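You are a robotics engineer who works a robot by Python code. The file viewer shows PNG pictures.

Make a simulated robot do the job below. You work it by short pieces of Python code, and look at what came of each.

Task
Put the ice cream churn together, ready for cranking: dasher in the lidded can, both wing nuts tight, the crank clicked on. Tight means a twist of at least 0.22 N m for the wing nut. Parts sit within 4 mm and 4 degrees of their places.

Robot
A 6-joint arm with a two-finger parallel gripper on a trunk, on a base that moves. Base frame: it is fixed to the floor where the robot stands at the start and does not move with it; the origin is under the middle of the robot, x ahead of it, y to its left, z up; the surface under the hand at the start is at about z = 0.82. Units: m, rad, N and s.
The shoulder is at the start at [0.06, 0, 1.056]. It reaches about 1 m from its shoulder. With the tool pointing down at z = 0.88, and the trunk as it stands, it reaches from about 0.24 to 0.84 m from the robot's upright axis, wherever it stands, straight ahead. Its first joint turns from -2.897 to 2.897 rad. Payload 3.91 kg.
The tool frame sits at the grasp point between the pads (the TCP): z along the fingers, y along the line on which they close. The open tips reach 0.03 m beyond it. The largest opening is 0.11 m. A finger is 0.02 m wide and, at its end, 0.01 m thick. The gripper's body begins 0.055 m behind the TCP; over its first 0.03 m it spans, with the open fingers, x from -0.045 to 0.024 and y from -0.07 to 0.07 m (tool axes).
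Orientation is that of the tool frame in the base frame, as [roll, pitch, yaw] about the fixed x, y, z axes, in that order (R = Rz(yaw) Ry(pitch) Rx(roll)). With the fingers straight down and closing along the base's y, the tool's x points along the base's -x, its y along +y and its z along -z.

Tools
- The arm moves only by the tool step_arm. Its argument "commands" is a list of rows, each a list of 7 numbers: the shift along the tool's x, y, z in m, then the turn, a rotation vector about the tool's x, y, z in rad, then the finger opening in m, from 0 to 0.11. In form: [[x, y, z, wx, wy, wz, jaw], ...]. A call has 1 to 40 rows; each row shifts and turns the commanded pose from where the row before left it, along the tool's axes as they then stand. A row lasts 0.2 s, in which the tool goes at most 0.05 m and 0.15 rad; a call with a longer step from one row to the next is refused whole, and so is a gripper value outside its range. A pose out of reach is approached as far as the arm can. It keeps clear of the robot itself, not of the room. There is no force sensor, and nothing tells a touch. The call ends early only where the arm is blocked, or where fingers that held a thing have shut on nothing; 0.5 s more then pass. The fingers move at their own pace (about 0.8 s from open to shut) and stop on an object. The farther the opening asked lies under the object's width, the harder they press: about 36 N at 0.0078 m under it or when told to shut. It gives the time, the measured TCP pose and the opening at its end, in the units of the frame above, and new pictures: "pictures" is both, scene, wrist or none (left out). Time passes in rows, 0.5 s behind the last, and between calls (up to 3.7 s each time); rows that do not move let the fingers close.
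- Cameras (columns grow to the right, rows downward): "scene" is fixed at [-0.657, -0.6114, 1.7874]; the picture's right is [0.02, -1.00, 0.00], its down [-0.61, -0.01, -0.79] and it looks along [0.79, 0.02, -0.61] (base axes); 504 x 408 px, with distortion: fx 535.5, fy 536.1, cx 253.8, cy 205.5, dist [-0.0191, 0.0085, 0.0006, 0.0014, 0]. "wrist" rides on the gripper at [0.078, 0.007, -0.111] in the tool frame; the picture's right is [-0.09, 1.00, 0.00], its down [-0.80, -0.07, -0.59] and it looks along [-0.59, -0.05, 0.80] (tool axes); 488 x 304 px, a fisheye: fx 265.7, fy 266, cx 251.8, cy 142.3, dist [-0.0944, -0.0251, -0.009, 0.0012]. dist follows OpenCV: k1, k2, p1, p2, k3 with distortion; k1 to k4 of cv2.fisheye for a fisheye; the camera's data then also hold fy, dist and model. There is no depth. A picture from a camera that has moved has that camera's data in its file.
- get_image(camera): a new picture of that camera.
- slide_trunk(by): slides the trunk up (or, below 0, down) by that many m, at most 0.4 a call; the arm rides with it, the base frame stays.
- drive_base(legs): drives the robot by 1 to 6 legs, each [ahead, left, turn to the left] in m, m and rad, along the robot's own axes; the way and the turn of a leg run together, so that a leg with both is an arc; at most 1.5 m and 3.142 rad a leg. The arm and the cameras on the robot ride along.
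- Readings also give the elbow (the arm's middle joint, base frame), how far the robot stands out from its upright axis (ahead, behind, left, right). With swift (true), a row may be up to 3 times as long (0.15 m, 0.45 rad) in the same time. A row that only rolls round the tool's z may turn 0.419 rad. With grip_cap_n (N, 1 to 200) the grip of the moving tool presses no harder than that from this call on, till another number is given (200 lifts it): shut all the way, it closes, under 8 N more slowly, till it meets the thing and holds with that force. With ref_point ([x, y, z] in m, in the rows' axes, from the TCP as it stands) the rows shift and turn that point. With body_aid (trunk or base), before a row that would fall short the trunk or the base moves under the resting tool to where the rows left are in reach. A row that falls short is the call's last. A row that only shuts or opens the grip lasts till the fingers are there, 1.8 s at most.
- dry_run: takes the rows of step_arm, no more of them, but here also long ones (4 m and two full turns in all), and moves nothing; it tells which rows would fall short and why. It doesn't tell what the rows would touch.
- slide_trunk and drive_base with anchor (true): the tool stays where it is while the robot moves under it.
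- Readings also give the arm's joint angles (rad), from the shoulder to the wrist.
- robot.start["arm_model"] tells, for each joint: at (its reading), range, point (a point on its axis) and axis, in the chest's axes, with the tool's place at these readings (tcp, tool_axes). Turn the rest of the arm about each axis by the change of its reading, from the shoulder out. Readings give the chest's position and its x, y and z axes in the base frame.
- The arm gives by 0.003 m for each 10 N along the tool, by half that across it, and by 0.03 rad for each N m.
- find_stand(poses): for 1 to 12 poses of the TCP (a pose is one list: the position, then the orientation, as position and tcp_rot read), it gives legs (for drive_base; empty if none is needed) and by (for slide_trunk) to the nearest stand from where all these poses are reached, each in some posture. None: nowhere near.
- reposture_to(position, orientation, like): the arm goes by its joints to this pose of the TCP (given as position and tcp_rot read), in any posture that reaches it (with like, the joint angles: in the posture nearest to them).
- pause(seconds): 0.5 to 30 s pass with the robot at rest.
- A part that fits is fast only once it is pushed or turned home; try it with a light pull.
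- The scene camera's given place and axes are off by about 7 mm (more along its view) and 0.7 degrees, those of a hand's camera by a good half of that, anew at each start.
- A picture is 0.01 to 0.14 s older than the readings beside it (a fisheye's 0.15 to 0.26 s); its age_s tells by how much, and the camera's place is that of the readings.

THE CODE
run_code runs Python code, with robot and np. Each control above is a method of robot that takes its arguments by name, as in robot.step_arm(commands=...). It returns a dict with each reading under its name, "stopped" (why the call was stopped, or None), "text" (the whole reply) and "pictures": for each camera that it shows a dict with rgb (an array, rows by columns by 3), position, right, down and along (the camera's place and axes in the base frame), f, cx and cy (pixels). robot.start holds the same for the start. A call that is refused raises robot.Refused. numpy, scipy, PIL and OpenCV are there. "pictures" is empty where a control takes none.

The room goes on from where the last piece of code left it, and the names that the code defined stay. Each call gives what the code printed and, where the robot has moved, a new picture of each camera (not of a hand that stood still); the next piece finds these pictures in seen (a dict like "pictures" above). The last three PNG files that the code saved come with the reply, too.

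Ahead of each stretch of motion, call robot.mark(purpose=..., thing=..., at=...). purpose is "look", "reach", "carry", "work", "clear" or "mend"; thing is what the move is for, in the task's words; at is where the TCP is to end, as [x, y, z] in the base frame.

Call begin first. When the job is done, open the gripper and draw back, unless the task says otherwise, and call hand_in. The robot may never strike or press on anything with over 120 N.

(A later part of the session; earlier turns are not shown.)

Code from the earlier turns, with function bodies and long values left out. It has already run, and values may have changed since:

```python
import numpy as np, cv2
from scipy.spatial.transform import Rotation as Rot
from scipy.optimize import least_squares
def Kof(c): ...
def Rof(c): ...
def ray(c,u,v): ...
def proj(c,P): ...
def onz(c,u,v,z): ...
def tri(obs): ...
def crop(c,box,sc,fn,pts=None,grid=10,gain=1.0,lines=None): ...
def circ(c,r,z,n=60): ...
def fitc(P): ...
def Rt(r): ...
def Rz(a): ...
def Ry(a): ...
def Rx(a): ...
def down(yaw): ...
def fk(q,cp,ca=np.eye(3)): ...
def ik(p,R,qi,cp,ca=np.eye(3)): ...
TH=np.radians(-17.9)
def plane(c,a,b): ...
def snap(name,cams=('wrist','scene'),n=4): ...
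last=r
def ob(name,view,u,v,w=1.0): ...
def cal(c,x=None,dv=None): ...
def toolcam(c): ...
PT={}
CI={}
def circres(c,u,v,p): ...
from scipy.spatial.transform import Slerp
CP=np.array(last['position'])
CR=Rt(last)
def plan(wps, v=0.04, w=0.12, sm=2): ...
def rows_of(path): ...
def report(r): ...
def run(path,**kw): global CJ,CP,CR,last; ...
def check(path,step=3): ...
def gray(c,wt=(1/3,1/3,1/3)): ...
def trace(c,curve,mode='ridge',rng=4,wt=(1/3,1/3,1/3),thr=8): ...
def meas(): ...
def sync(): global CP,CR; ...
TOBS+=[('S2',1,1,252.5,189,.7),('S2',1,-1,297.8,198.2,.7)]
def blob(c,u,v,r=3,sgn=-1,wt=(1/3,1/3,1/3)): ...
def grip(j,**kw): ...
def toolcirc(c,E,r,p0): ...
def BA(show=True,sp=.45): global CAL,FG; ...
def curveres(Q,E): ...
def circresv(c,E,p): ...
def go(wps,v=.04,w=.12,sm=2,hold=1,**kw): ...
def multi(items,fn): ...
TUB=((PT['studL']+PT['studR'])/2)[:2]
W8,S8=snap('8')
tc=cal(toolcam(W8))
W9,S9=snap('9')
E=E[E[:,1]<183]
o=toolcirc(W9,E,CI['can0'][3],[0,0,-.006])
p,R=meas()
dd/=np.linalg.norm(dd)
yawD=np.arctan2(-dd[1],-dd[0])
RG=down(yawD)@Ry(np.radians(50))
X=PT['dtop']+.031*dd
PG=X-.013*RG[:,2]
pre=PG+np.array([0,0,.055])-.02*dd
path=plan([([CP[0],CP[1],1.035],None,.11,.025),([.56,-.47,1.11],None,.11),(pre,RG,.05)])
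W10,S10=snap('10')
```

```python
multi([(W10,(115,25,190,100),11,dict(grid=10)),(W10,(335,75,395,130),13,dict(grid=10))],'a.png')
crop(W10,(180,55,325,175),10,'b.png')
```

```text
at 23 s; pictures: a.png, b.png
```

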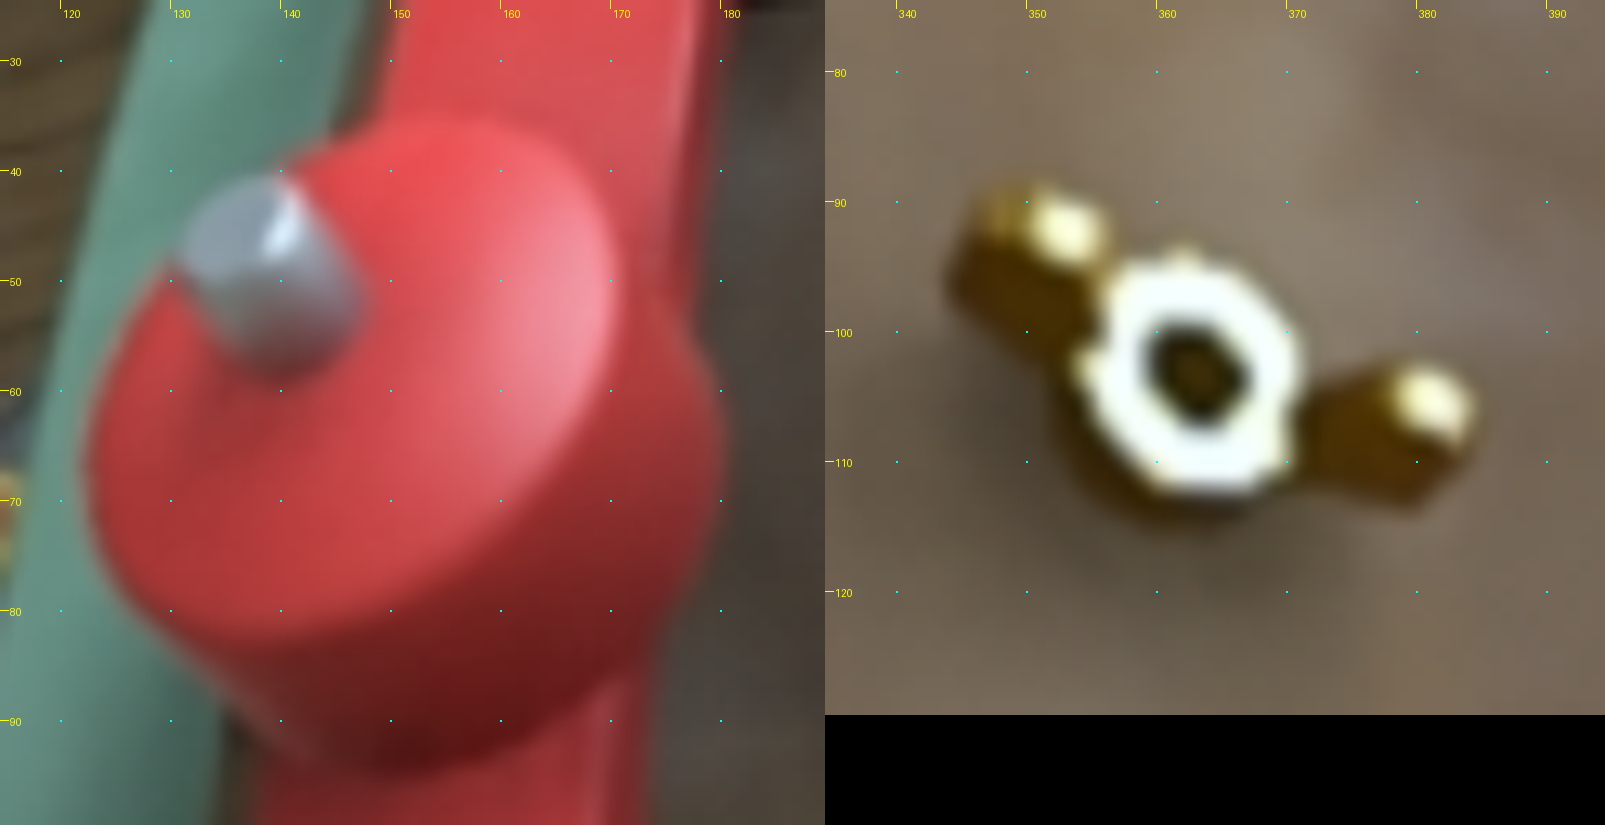

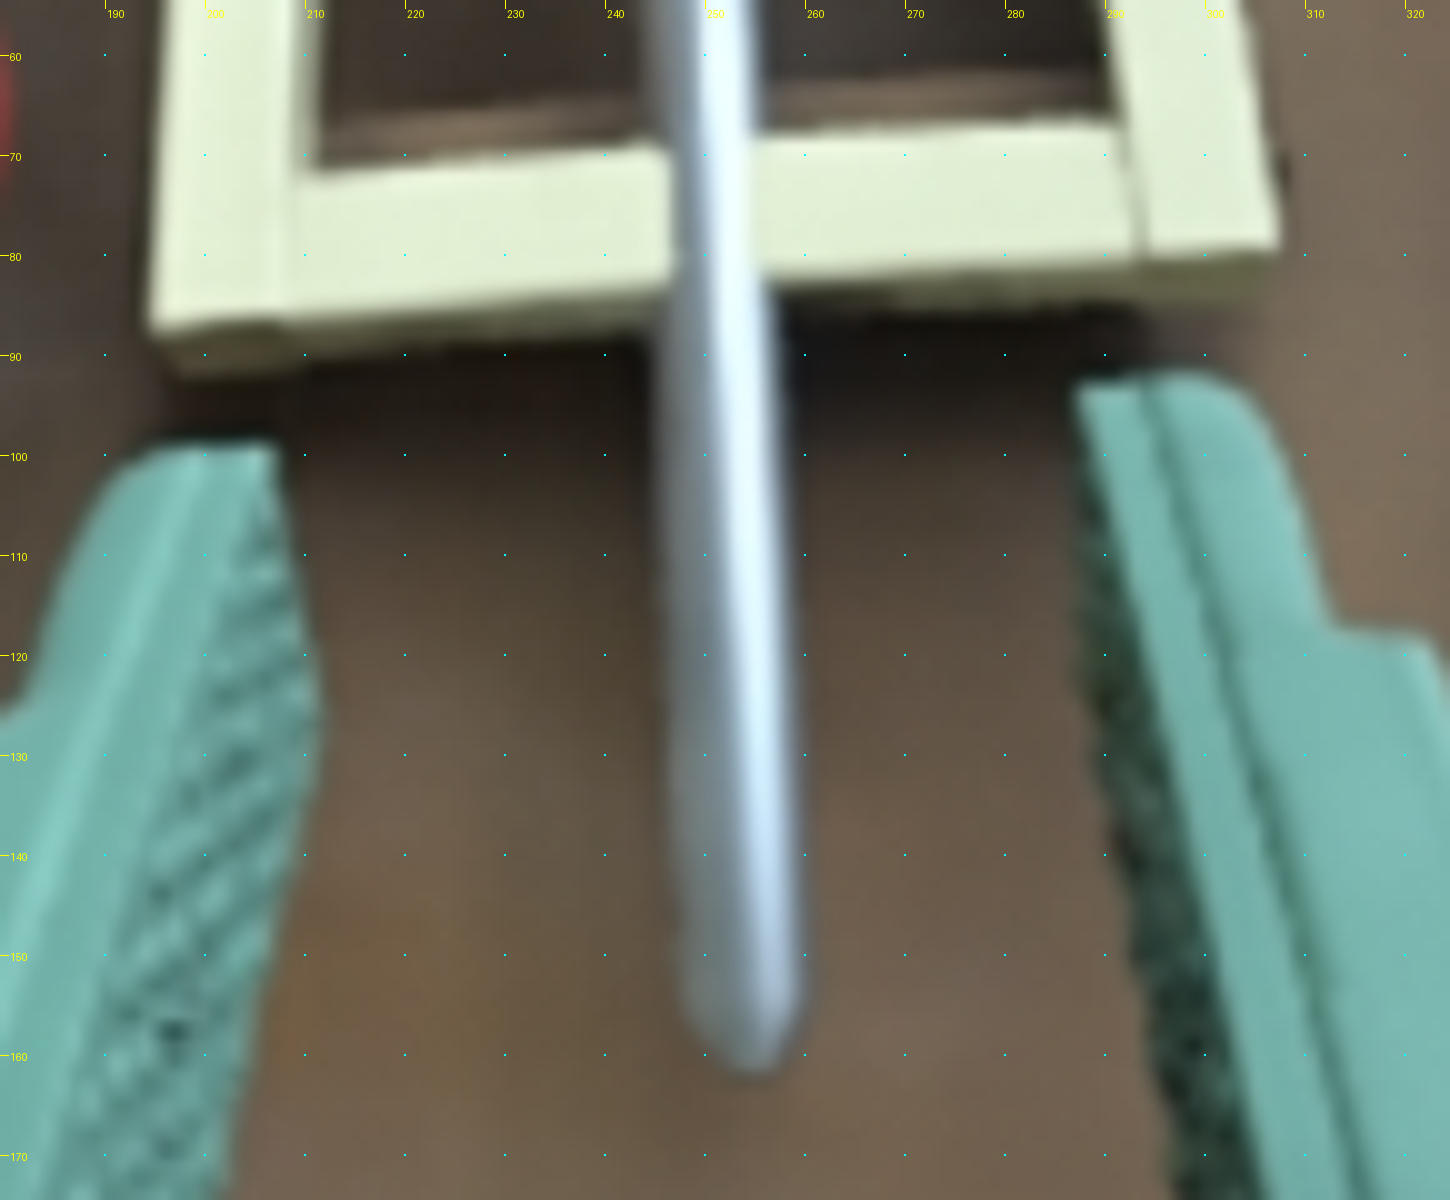

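```python
for k,p in dict(post=(135.8,45.3,.6),nutA=(362.9,103.2,1),dtop=(254,161.5,.6),dc1=(307.5,79.5,.4),dc2=(194.3,87.7,.4)).items(): ob(k,'W10',*p)
TOBS+=[('W10',1,-1,207.2,98.6,1),('W10',1,1,286.8,92.9,1),('W10',-1,-1,212,125.5,.5),('W10',-1,1,287,120.5,.4),('S10',1,-1,304.2,284.5,.3)]
BA()
```

```text
holeL [ 0.2009 -0.5138  0.8528] S0:0.1,0.1 W0:0.1,0.0 W1:0.1,0.0
holeR [ 0.1289 -0.7336  0.8528] S0:-0.1,-0.1 W0:0.0,-0.0 W1:-0.2,-0.0
post [ 0.165  -0.6234  0.8984] S0:-0.0,0.0 W0:-0.3,0.1 W1:0.2,-0.2 W10:0.2,0.1
dtip [ 0.2793 -0.5451  0.8544] S0:-0.4,0.0 W0:-0.1,0.1 W1:-0.2,-0.0
dtop [ 0.2183 -0.7312  0.8547] S0:0.3,0.6 W0:-0.4,0.2 W1:-0.1,-0.1 W10:0.0,-0.2
lidhole [ 0.2869 -0.9021  0.8607] S0:0.2,-0.1 W0:0.0,0.3 W2:0.3,0.2 W3:-0.1,-0.3 W4:-0.0,-0.2 W5:-0.2,-0.1 W6:-0.2,0.2
nutA [ 0.3241 -0.7176  0.8421] S0:0.2,-0.3 W0:-0.2,0.2 W1:-0.2,0.4 W2:-0.0,-0.3 W3:0.0,0.0 W4:0.1,-0.1 W10:0.1,0.1
nutB [ 0.1082 -0.8151  0.8392] S0:-0.2,0.0 W0:0.1,0.7 W1:-0.0,-0.1
bNL [ 0.1754 -0.4817  0.8293] S0:0.2,0.2 W0:-0.2,0.0 W1:0.4,0.1
bNR [ 0.0336 -0.916   0.8293] S0:-0.3,0.0 W0:-0.2,-0.0 W1:-0.3,0.0
bFR [ 0.3157 -1.0097  0.8293] S0:0.5,-0.3 W0:0.1,-0.1 W2:0.5,-0.4
hub [ 0.1923 -0.8106  0.8514] S0:-0.3,-0.1 W0:0.3,-0.4 W1:-0.4,0.2
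dc1 [ 0.2808 -0.687   0.8581] S0:-0.0,-0.1 W0:-0.1,0.0 W1:0.1,-0.1 W10:0.0,0.0
dc2 [ 0.1941 -0.6588  0.8567] S0:-0.4,-0.6 W0:0.4,-0.1 W1:0.3,0.5 W10:-0.3,0.8
studL [ 0.6297 -0.3362  1.0367] S2:0.1,-0.1 W2:0.0,-0.4 W5:-0.2,-0.4 W6:0.1,-0.5 W7:-0.1,-0.1
studR [ 0.5567 -0.5555  1.0366] S1:0.0,0.0 W6:-0.3,0.1 W7:-0.4,0.5
baseL [ 0.6297 -0.3361  1.011 ] W5:-0.8,0.2 S2:0.1,0.1 W2:-0.2,-0.1 W6:0.4,0.3 W7:-0.8,0.2
baseR [ 0.5567 -0.5555  1.011 ] S1:-0.0,0.0 W6:-0.6,-0.0 W7:0.0,-0.4
eLni [ 0.6086 -0.3507  1.011 ] W6:-0.1,0.2 W5:-0.3,0.2 S6:-0.1,-0.2 W7:0.2,-0.3
eLno [ 0.6191 -0.3186  1.011 ] W6:0.4,0.1 W5:-0.3,0.0 S6:0.5,-0.4 W2:-0.2,-0.1 W7:-0.0,-0.3
eLfi [ 0.6378 -0.3602  1.011 ] W6:0.1,0.0 W5:0.1,-0.5 S6:-0.4,0.4 W2:-0.2,-0.2 W7:-0.2,0.4
eRni [ 0.548  -0.5309  1.0108] W6:0.0,-0.2 S6:-0.2,-0.6 W7:-0.2,0.1
eRno [ 0.5371 -0.5627  1.0108] W6:0.1,0.1 S6:-0.4,-0.4 W7:-0.5,0.1
eRfi [ 0.5773 -0.5407  1.011 ] W6:-0.5,-0.5 S6:0.4,0.2 W7:0.6,0.2
eRfo [ 0.5679 -0.573   1.0109] W6:-0.2,0.1 S6:-0.5,0.1
can0 [ 0.3763 -0.6303  0.9781  0.0504] rms S0:0.22 W0:0.16 W1:0.27 W2:0.14 W3:0.25
seat [ 0.5931 -0.446   0.8574  0.0611] rms W5:0.19 W6:0.51 W7:0.19
tips W0:0.3,-0.5 W0:-0.5,-0.1 W0:-0.2,-0.0 W0:-0.3,-0.3 S1:-0.1,-0.3 S1:-0.1,0.0 S2:-0.1,0.3 S2:-0.5,0.5 W10:-0.2,0.2 W10:0.2,0.1 W10:0.2,0.5 W10:0.5,0.6 S10:0.9,0.3
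cons [ 0.   0.  -0.1  0.3  0.2 -0.3 -0.1 -0.   0.2  0.   0.1  0.  -0.3 -0.3  0.1 -0.1  0.   0.3  0.6]
CAL [ 0.0025 -0.0013  0.0057 -0.0001 -0.0053 -0.0095 -0.0079  0.0001  0.0052  0.0033 -0.0047 -0.0048] 
sd  [0.0003 0.0007 0.0011 0.0019 0.0018 0.0016 0.0028 0.0029 0.0034 0.0022 0.0022 0.0021] FG [0.0094 0.0005 0.0286] cost 31.95827948803215 233 pt sd [0.001  0.0007 0.0016]
dv {'W3': [0.1, 1.6, -2.7, 0.3, 0.1, 0.5], 'W4': [0.2, -0.3, -0.0, 0.4, 0.2, 0.4], 'W5': [-0.4, -0.3, 0.2, 0.6, -1.3, -0.6], 'W6': [0.4, -0.1, -0.4, 0.5, 1.0, 0.4], 'W7': [-0.1, 0.6, 0.2, -0.6, -0.2, -0.1]}
at 23 s; pictures: none, as the robot has not moved
```

```python
dd=PT['dtip']-PT['dtop'];dd[2]=0;dd/=np.linalg.norm(dd);yawD=np.arctan2(-dd[1],-dd[0])
RG=down(yawD)@Ry(np.radians(50));X=PT['dtop']+.031*dd;X[2]=.8545;PG=X-.013*RG[:,2];print(PG,np.degrees(yawD))
sync()
go([(PG+[0,0,.02]-.003*dd,RG,.035),(PG,RG,.032,.012)],v=.022)
W11,S11=snap('11')
print(meas())
crop(cal(W11),(100,0,420,200),5,'a.png',pts=list(PT.values()),grid=10,gain=1.2)
crop(cal(S11),(230,220,430,370),7,'b.png',grid=20,gain=1.2)
```

```text
[ 0.2248 -0.7112  0.8629] -108.14910074440604
t 24.3 stop None pos [ 0.2244 -0.7112  0.8619] err mm [-0.4  0.  -1. ] rot err mrad [ 5.4  2.6 -1. ] w 0.0311 q [1.108, 1.157, 0.0, 1.035, 0.569, 1.642, 0.613] trunk 1.0554
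(array([ 0.2237, -0.7109,  0.8626]), array([[ 0.2024,  0.9503,  0.2366],
       [ 0.6079, -0.3114,  0.7304],
       [ 0.7678, -0.004 , -0.6407]]))
at 24 s; pictures: scene, wrist, a.png, b.png
```

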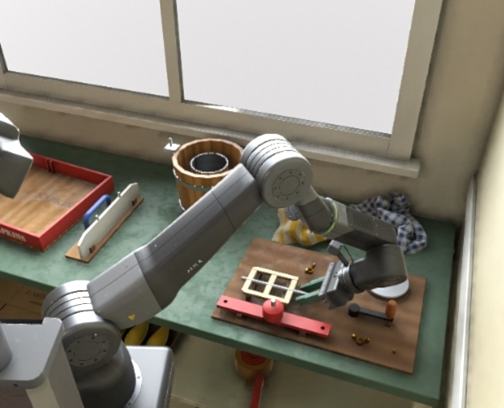

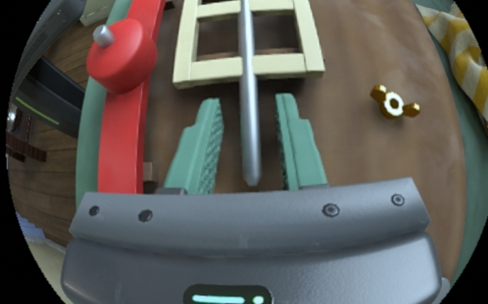

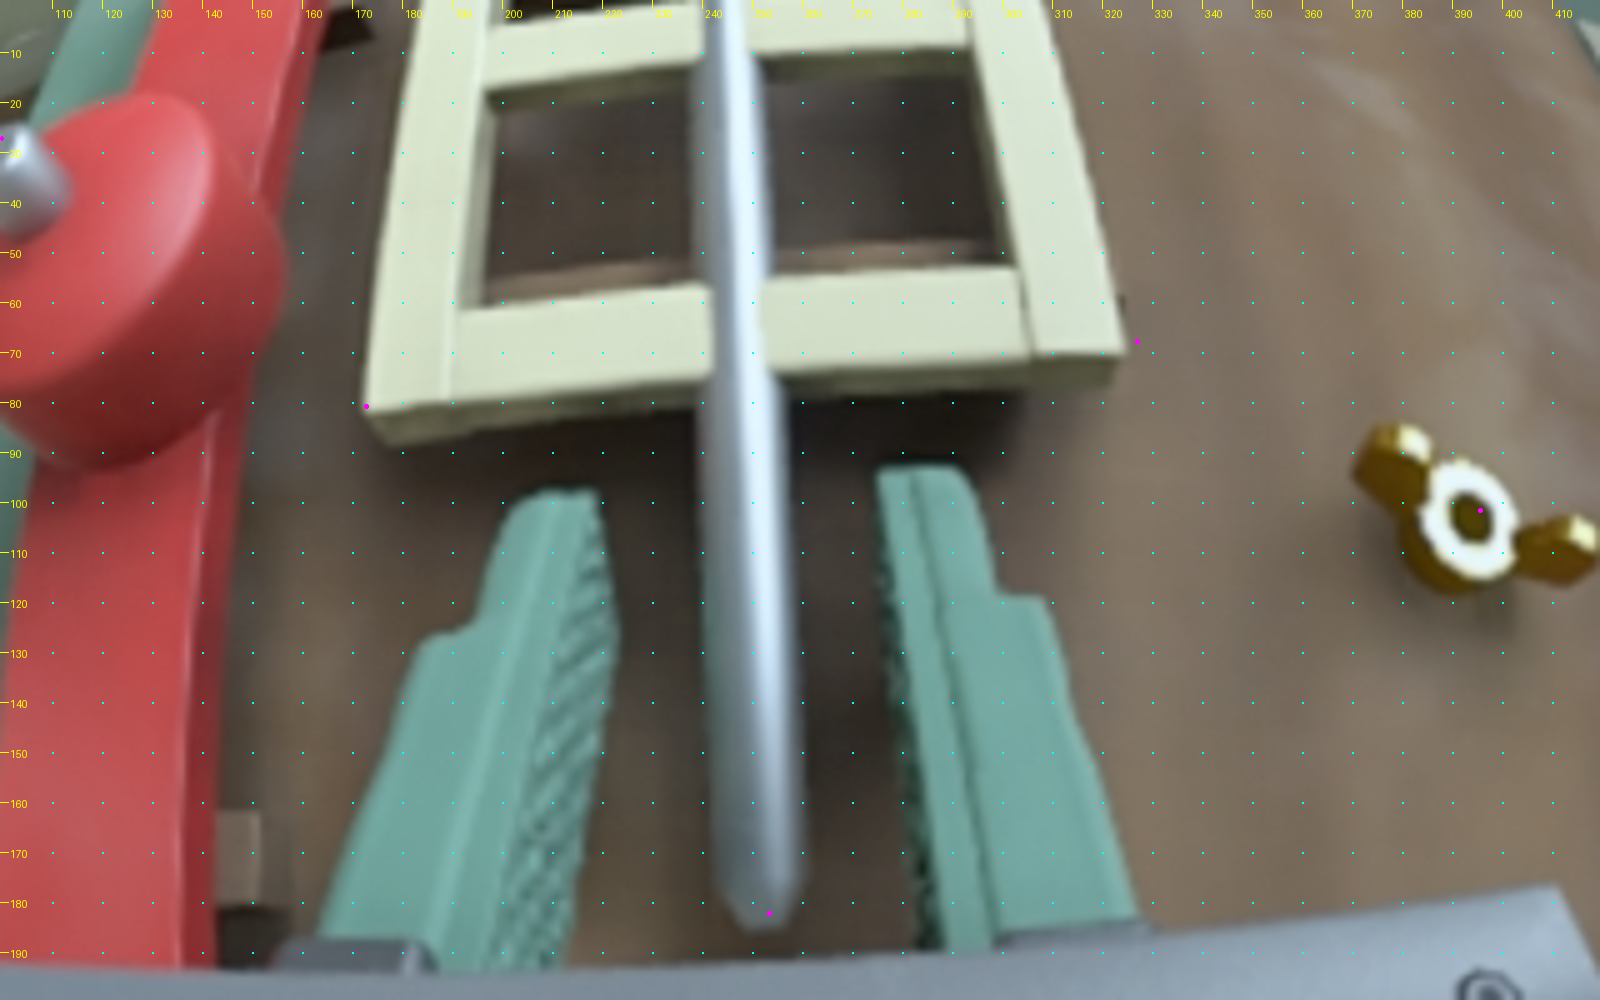

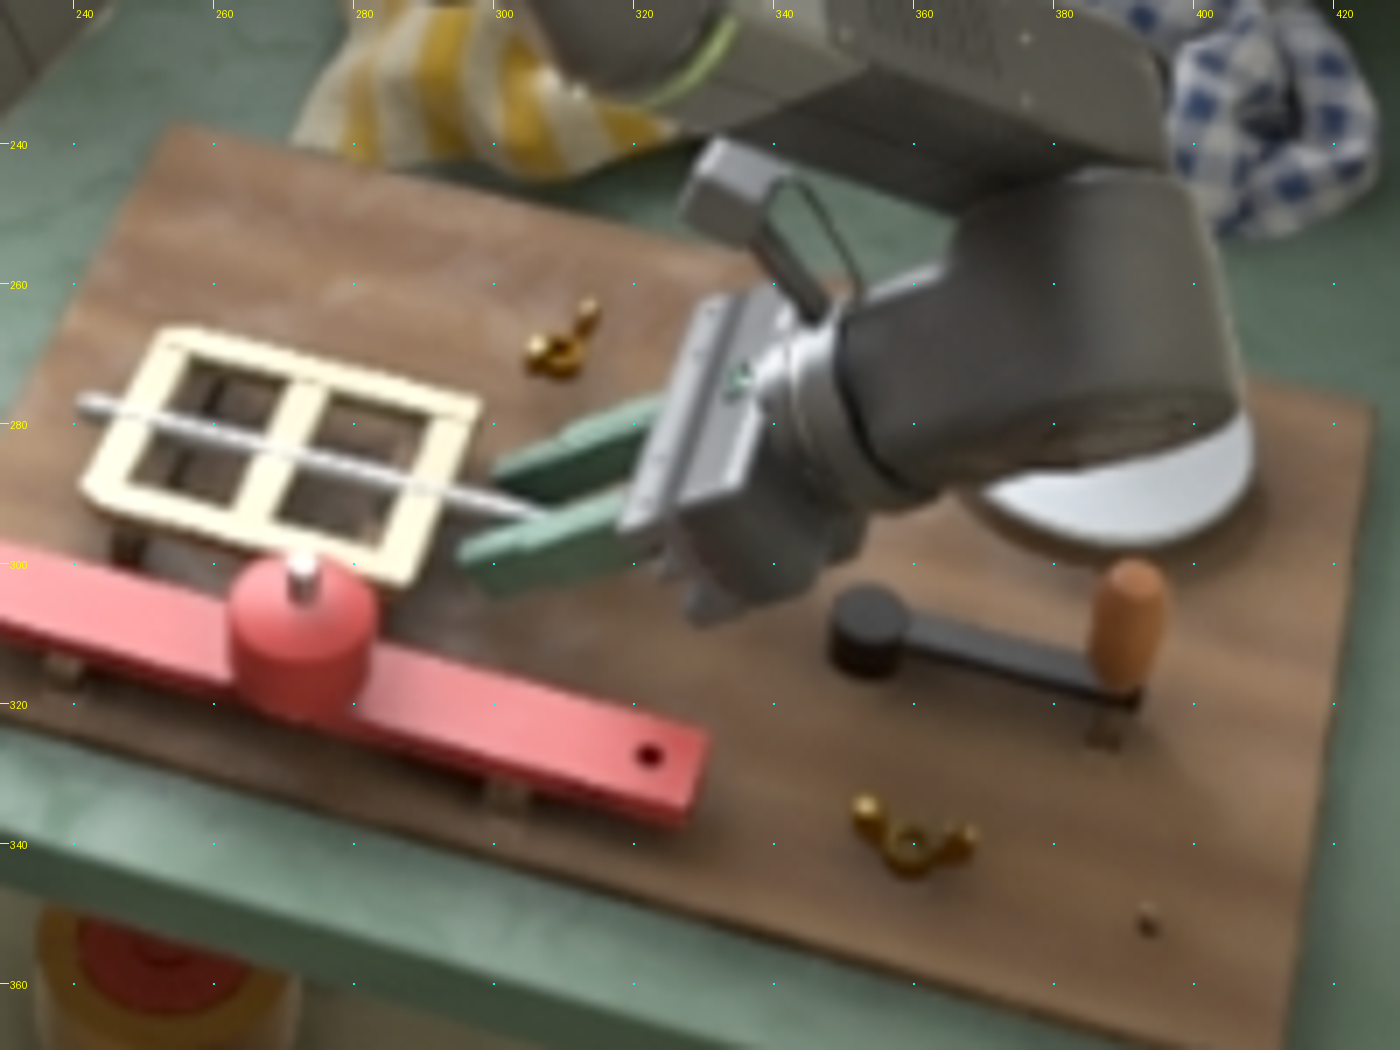

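```python
grip(0.)
W12,S12=snap('12')
for k,p in dict(nutA=(394,103.2,1),dtop=(252.8,184,.4),dc1=(324.8,70,.4),dc2=(172,82,.4)).items(): ob(k,'W11',*p)
TOBS+=[('W11',1,-1,219,97.3,.8),('W11',1,1,274.8,93.2,.8)]
BA(show=['dtip','dtop','dc1','dc2','nutA','bNL','studL','studR'])
p,R=meas();print(p,R)
DT={k:R.T@(PT[k]-p) for k in('dtip','dtop','dc1','dc2')};print(DT)
crop(cal(W12),(100,0,420,200),5,'a.png',pts=list(PT.values()),grid=10,gain=1.2)
ax=R.T@dd;print(ax)
psi=TH-.55;RU=down(psi)@Ry(np.radians(-40));print(RU@ax)
PU=np.r_[TUB,1.05]-RU@DT['dtip']
sync()
Rm=Slerp([0,1],Rot.from_matrix([CR,RU]))(.62).as_matrix()
wpsD=[(CP+[0,0,.04],None,0.,.018),([.38,-.61,1.19],Rm,0.),(PU+[-.04,-.03,.015],RU,0.),(PU,RU,0.,.025)]
path=plan(wpsD,w=.11);check(path)
for a,B,j in path[::2]: print(a,a+B@DT['dtip'],round(np.linalg.norm((a+B@DT['dtip'])[:2]-TUB),3))
print(ik(PU-[0,0,.215],RU,[.1,.7,0,1.3,-.7,.8,1.],last['chest position']))
```

```text
t 24.9 stop None pos [ 0.2241 -0.7111  0.8616] err mm [-0.7  0.1 -1.3] rot err mrad [ 6.8  3.5 -1.4] w 0.009 q [1.11, 1.157, 0.0, 1.035, 0.569, 1.644, 0.613] trunk 1.0554
dtip [ 0.279 -0.545  0.854] S0:-0.3,0.1 W0:-0.1,0.1 W1:-0.2,-0.0
dtop [ 0.2181 -0.7315  0.8541] S0:0.4,0.6 W0:-0.4,0.2 W1:-0.1,-0.1 W10:0.2,-0.1 W11:-0.3,-0.2
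nutA [ 0.3239 -0.7178  0.8413] S0:0.2,-0.2 W0:-0.2,0.1 W1:-0.2,0.3 W2:-0.0,-0.3 W3:0.1,-0.0 W4:0.2,-0.2 W10:-0.1,0.3 W11:0.2,-0.1
bNL [ 0.1751 -0.4816  0.8289] S0:0.2,0.2 W0:-0.1,0.0 W1:0.4,0.1
dc1 [ 0.2802 -0.6871  0.8574] S0:-0.0,0.1 W0:-0.1,-0.1 W1:0.1,-0.3 W10:-0.4,0.3 W11:0.5,-0.3
dc2 [ 0.1938 -0.6588  0.8563] S0:-0.4,-0.6 W0:0.4,-0.0 W1:0.3,0.5 W10:-0.3,0.7 W11:-0.0,0.1
studL [ 0.6297 -0.3361  1.0366] S2:0.1,-0.1 W2:0.0,-0.5 W5:-0.2,-0.4 W6:0.1,-0.5 W7:-0.1,-0.1
studR [ 0.5566 -0.5555  1.0365] S1:0.0,0.0 W6:-0.3,0.1 W7:-0.4,0.5
can0 [ 0.3762 -0.6303  0.9778  0.0505] rms S0:0.22 W0:0.19 W1:0.30 W2:0.14 W3:0.25
seat [ 0.593  -0.446   0.8571  0.0612] rms W5:0.20 W6:0.50 W7:0.20
tips W0:0.4,-0.6 W0:-0.4,-0.0 W0:-0.3,-0.1 W0:-0.4,-0.2 S1:-0.1,-0.3 S1:-0.1,-0.0 S2:-0.1,0.3 S2:-0.5,0.5 W10:-0.2,0.1 W10:0.2,0.0 W10:0.2,0.6 W10:0.5,0.7 S10:0.7,0.1 W11:-0.3,0.4 W11:0.1,0.4
cons [ 0.   0.  -0.1  0.4  0.3 -0.3 -0.1 -0.   0.2  0.   0.1  0.  -0.3 -0.3  0.1 -0.1  0.   0.3  0.6]
CAL [ 0.0024 -0.0013  0.0057  0.0005 -0.0052 -0.0093 -0.0081  0.      0.004   0.003  -0.0046 -0.0046] 
sd  [0.0003 0.0006 0.001  0.0019 0.0018 0.0016 0.0028 0.0029 0.0033 0.0022 0.0022 0.0021] FG [0.0095 0.0005 0.0289] cost 34.74509250762077 245 pt sd [0.001  0.0007 0.0016]
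dv {'W3': [0.1, 1.4, -2.5, 0.4, 0.1, 0.5], 'W4': [0.2, -0.4, -0.0, 0.5, 0.3, 0.5], 'W5': [-0.5, -0.3, 0.2, 0.6, -1.3, -0.6], 'W6': [0.4, -0.1, -0.4, 0.5, 0.9, 0.4], 'W7': [-0.1, 0.6, 0.2, -0.6, -0.2, -0.1]}
[ 0.2234 -0.7108  0.8622] [[ 0.2031  0.9501  0.2368]
 [ 0.6066 -0.312   0.7313]
 [ 0.7686 -0.0048 -0.6397]]
{'dtip': array([0.1056, 0.0012, 0.1397]), 'dtop': array([-0.0199,  0.0014, -0.0112]), 'dc1': array([0.0222, 0.0466, 0.0339]), 'dc2': array([ 0.021 , -0.0443,  0.0348])}
[ 0.6397 -0.0005  0.7687]
[ 0.0023 -0.0034 -1.    ]
0 [ 0.2234 -0.7108  0.8669] [1.11 1.15 0.   1.04 0.57 1.65 0.61] 
3 [ 0.2353 -0.7032  0.9237] [1.08 1.02 0.   1.08 0.55 1.65 0.63] 
6 [ 0.2804 -0.6741  1.007 ] [0.93 0.79 0.   1.18 0.46 1.51 0.6 ] 
9 [ 0.3259 -0.6448  1.0906] [0.77 0.59 0.   1.22 0.32 1.4  0.62] 
12 [ 0.372  -0.6148  1.1731] [0.59 0.46 0.   1.2  0.13 1.31 0.67] 
15 [ 0.4438 -0.5561  1.2092] [ 0.34  0.42  0.    1.23 -0.14  1.14  0.8 ] 
18 [ 0.5224 -0.4896  1.2327] [ 0.12  0.47  0.    1.22 -0.48  1.02  0.97] 
21 [ 0.581  -0.4434  1.2267] [ 0.01  0.57  0.    1.13 -0.6   1.02  1.06] 
22 [ 0.586  -0.4397  1.2248] [ 0.    0.58  0.    1.12 -0.61  1.03  1.07] 
max joint step 0.11728858269091696 rows 23
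every row is in reach
[ 0.2234 -0.7108  0.8669] [ 0.279  -0.545   0.8587] 0.329
[ 0.2258 -0.7093  0.8995] [ 0.2802 -0.5432  0.889 ] 0.327
[ 0.2501 -0.6936  0.9513] [ 0.2924 -0.5273  0.9166] 0.311
[ 0.2804 -0.6741  1.007 ] [ 0.3088 -0.514   0.9422] 0.292
[ 0.3108 -0.6546  1.0628] [ 0.3274 -0.5076  0.9691] 0.272
[ 0.3411 -0.6351  1.1185] [ 0.3486 -0.5075  0.9988] 0.252
[ 0.372  -0.6148  1.1731] [ 0.3735 -0.5121  1.0314] 0.229
[ 0.4176 -0.5782  1.2013] [ 0.4163 -0.5044  1.0425] 0.186
[ 0.47   -0.5339  1.217 ] [ 0.4695 -0.4919  1.0471] 0.132
[ 0.5224 -0.4896  1.2327] [ 0.5261 -0.4806  1.0579] 0.075
[ 0.567  -0.4539  1.232 ] [ 0.5736 -0.4599  1.0571] 0.024
[ 0.586  -0.4397  1.2248] [ 0.5927 -0.4457  1.05  ] 0.0
(array([ 0.0361,  0.7935,  0.    ,  1.4667, -0.9832,  0.603 ,  1.585 ]), np.float64(1.346548601185998e-16))
at 25 s; pictures: scene, wrist, a.png
```

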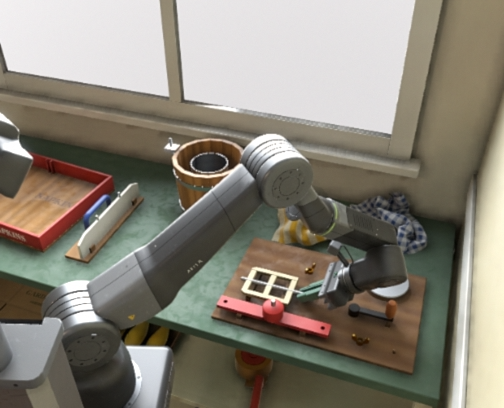

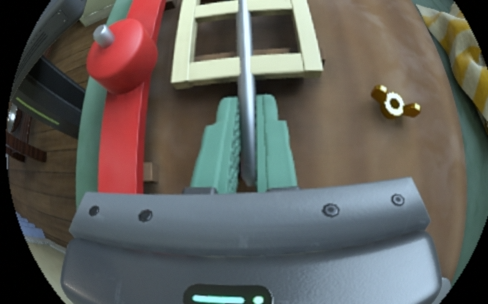

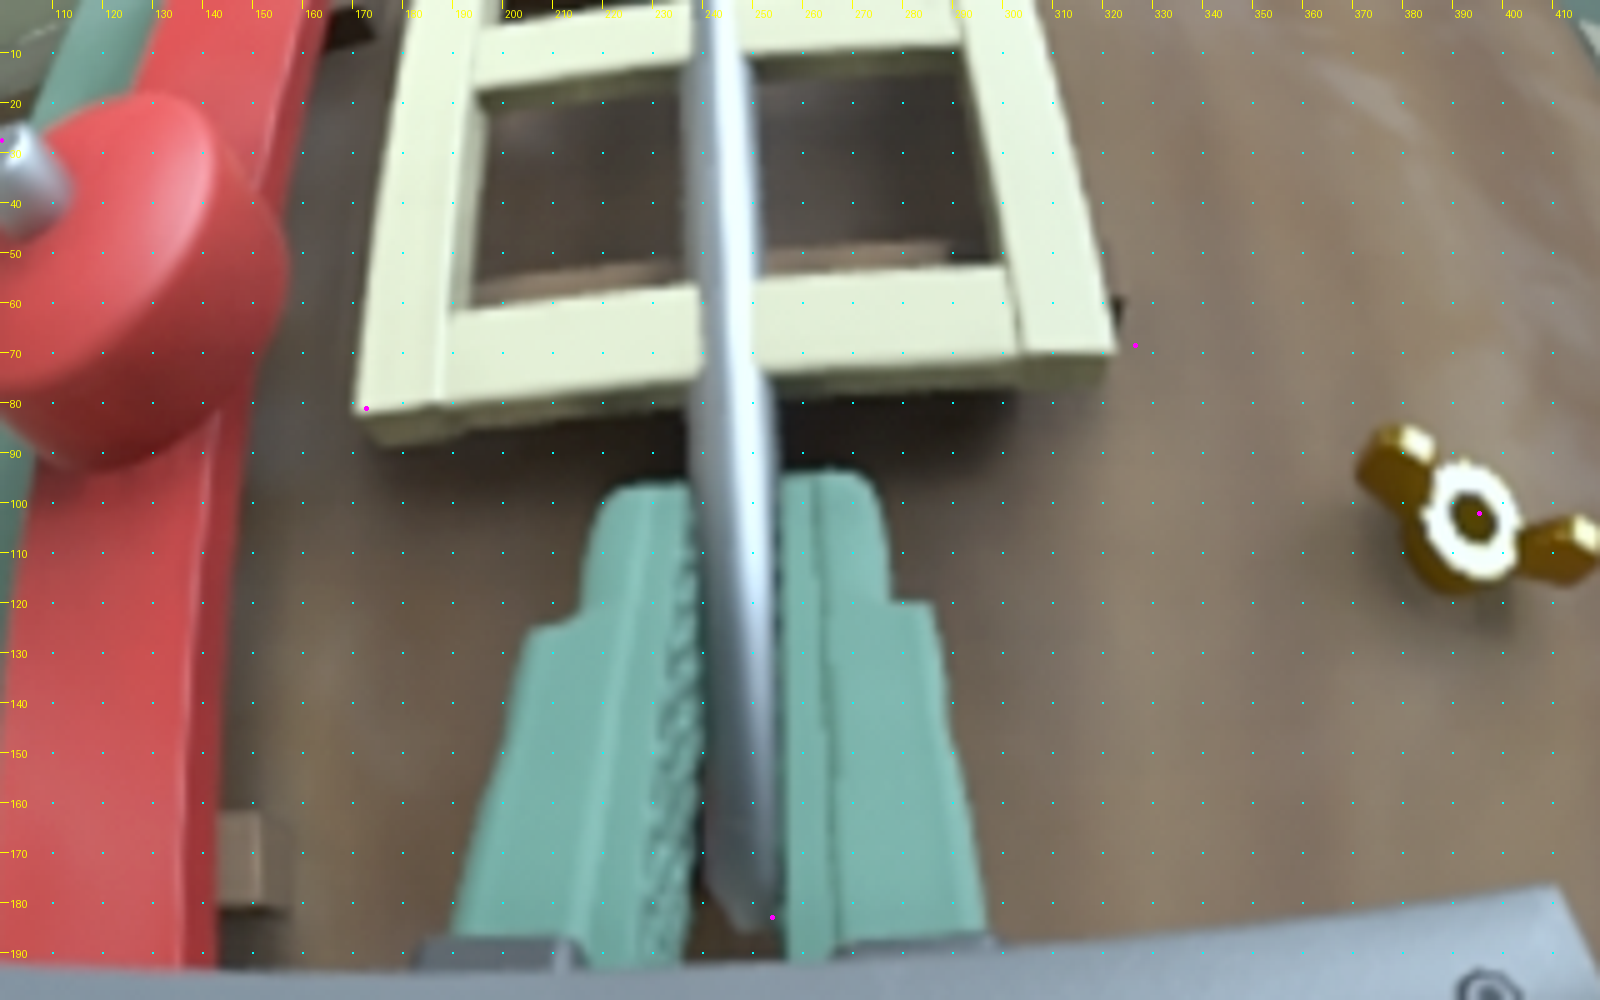

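```python
for k in DT: DT[k][1]-=.0012
PU=np.r_[TUB,1.05]-RU@DT['dtip']
robot.mark(purpose="carry",thing="dasher",at=[float(PU[0]),float(PU[1]),1.012])
wpsD=[(CP+[0,0,.04],None,0.,.018),([.38,-.61,1.19],Rm,0.),(PU+[-.02,-.015,.012],RU,0.),(PU-[0,0,.04],RU,0.,.025)]
go(wpsD,w=.11)
W13,S13=snap('13');p,R=meas();print(p,R@ax)
crop(cal(W13),(100,0,420,200),5,'a.png',pts=[p+R@v for v in DT.values()],grid=10,gain=1.2)
crop(cal(S13),(150,50,270,190),10,'b.png',pts=[p+R@v for v in DT.values()],lines=[circ(TUB,.0505,.9815)],grid=10,gain=1.2)
```

```text
t 31.0 stop None pos [ 0.5853 -0.4381  1.1844] err mm [-1.6  0.8 -0.4] rot err mrad [-4.7 -0.4 -0.5] w 0.0089 q [0.007, 0.604, 0.0, 1.208, -0.654, 0.939, 1.148] trunk 1.0545
[ 0.5857 -0.4379  1.1849] [ 0.002  -0.0093 -1.    ]
at 31 s; pictures: scene, wrist, a.png, b.png
```

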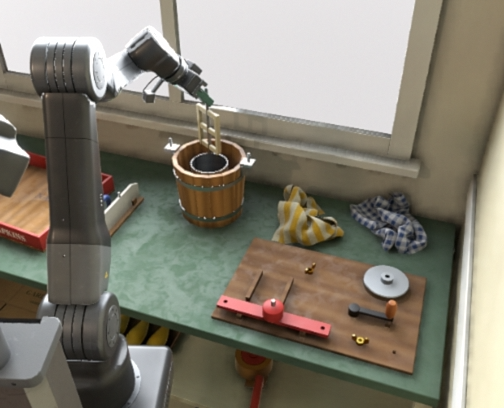

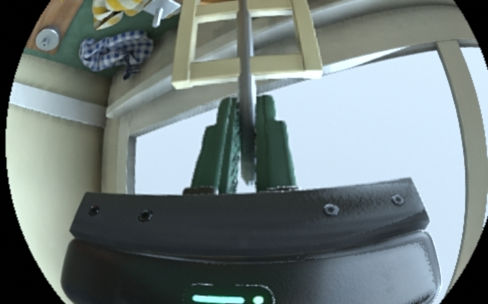

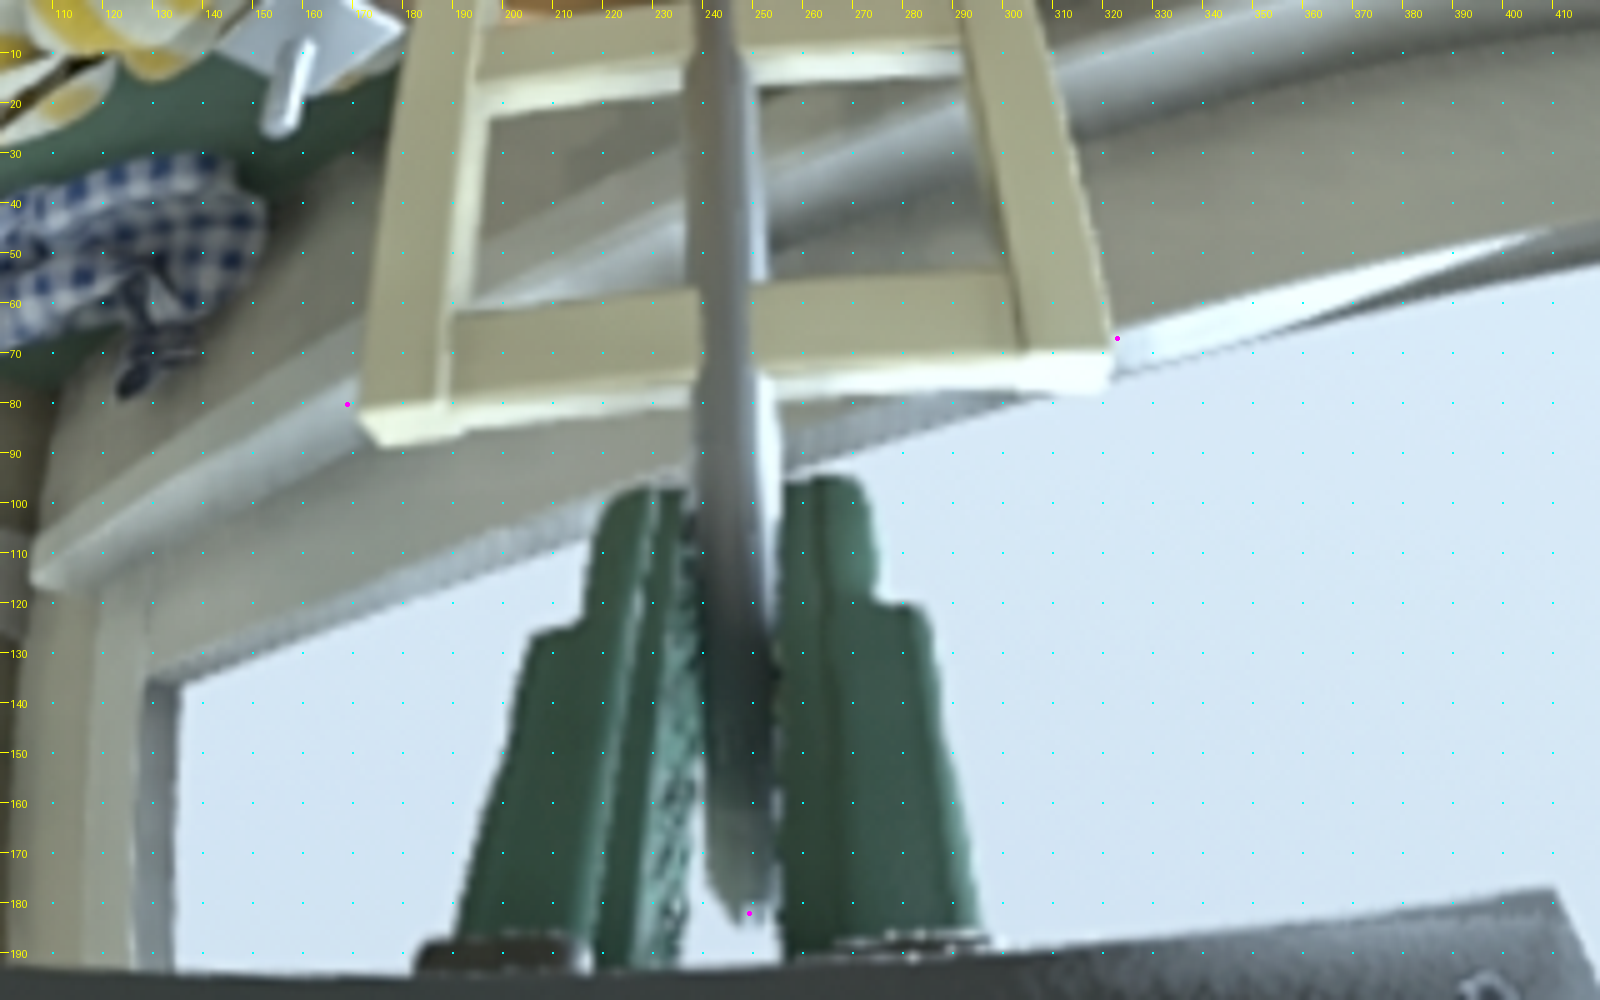

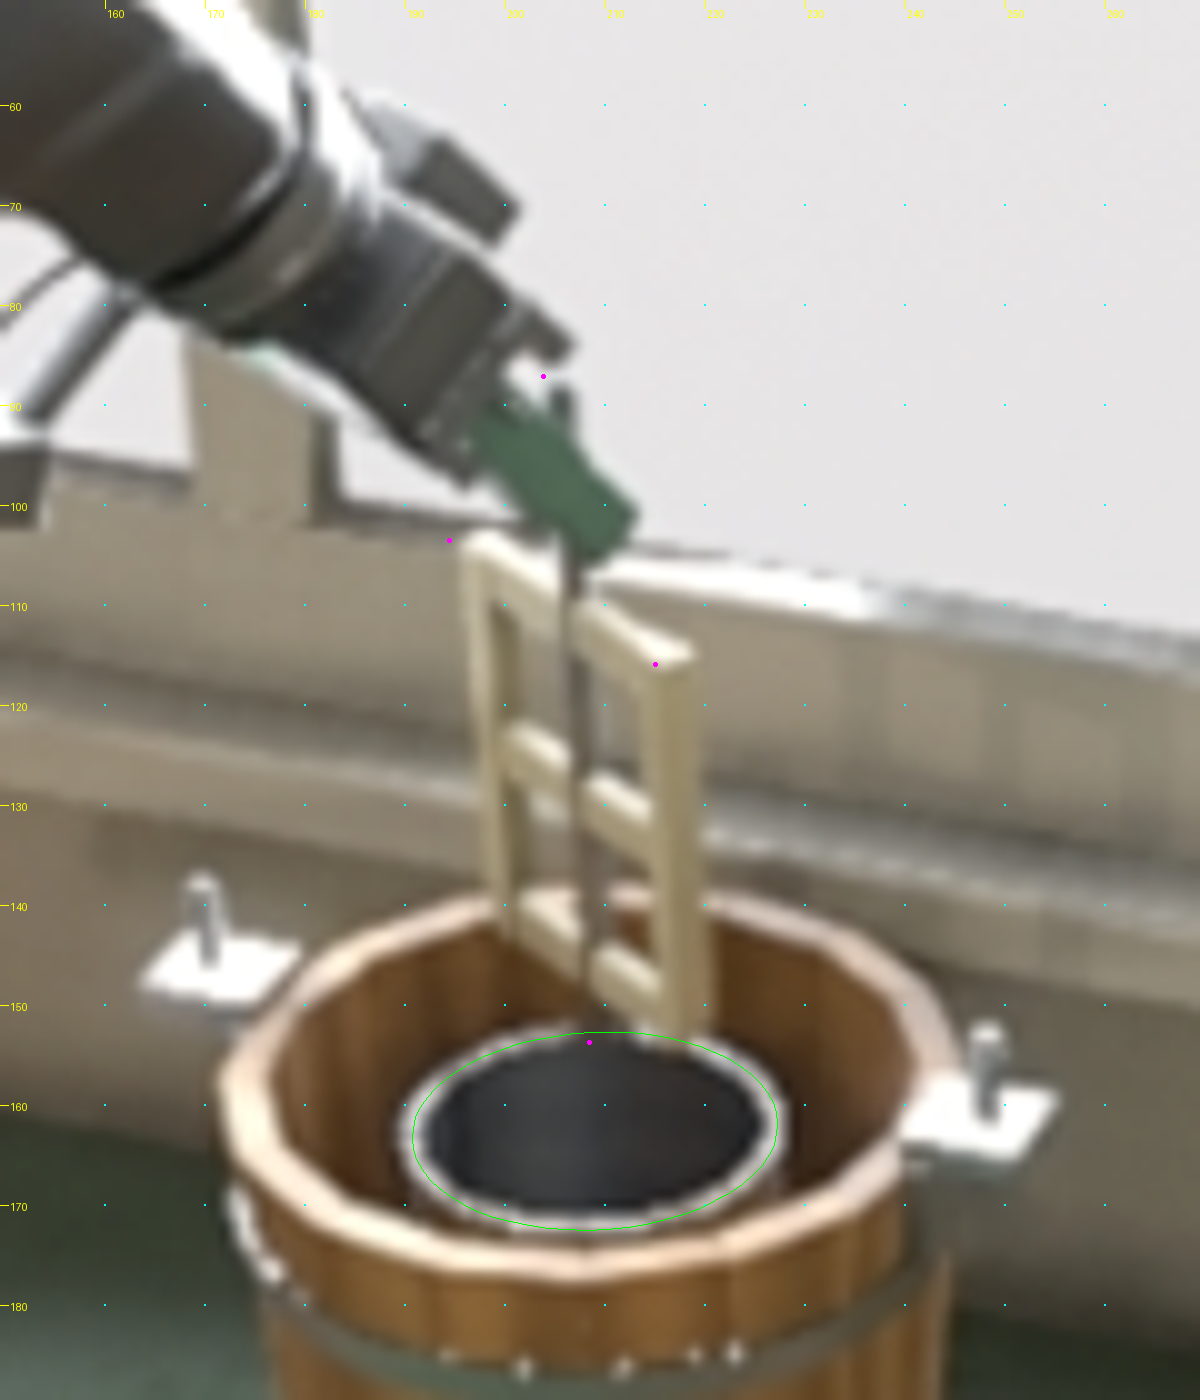

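```python
p13,R13=p,R
def fingers(p,R,w):
    L=[]
    for sy in(-1,1):
        for y in (w/2,w/2+.01):
            L.append([p+R@np.array([x,sy*y,z]) for x,z in[(.01,-.03),(.01,.029),(-.01,.029),(-.01,-.03)]])
    return L
axl=[p+R@DT['dtop'],p+R@DT['dtip']]
multi([(cal(S13),(185,80,230,165),16,dict(grid=5,gain=1.3)),(cal(S13),(185,80,230,165),16,dict(grid=5,gain=1.3,lines=fingers(p,R,.009)+[axl,[[*TUB,1.2],[*TUB,.98]]]))],'a.png')
E=trace(cal(S11),circ(TUB,.0505,.9815,41)[:-1],rng=2);o=least_squares(lambda x:circresv(cal(S11),E,np.r_[x[:2],.9815,x[2]]),np.r_[TUB,.05],x_scale=.001,loss='soft_l1',f_scale=.3);print(o.x)
print(proj(cal(W13),[PT['studR'],PT['lidhole']]))
multi([(cal(W13),(135,0,190,40),14,dict(grid=5,pts=list(PT.values()))),(cal(W13),(25,20,70,60),14,dict(grid=5,pts=list(PT.values())))],'b.png')
```

```text
[ 0.5937 -0.4451  0.0501]
[[155.5441  24.6608]
 [ 44.2824  44.1228]]
at 31 s; pictures: a.png, b.png
```

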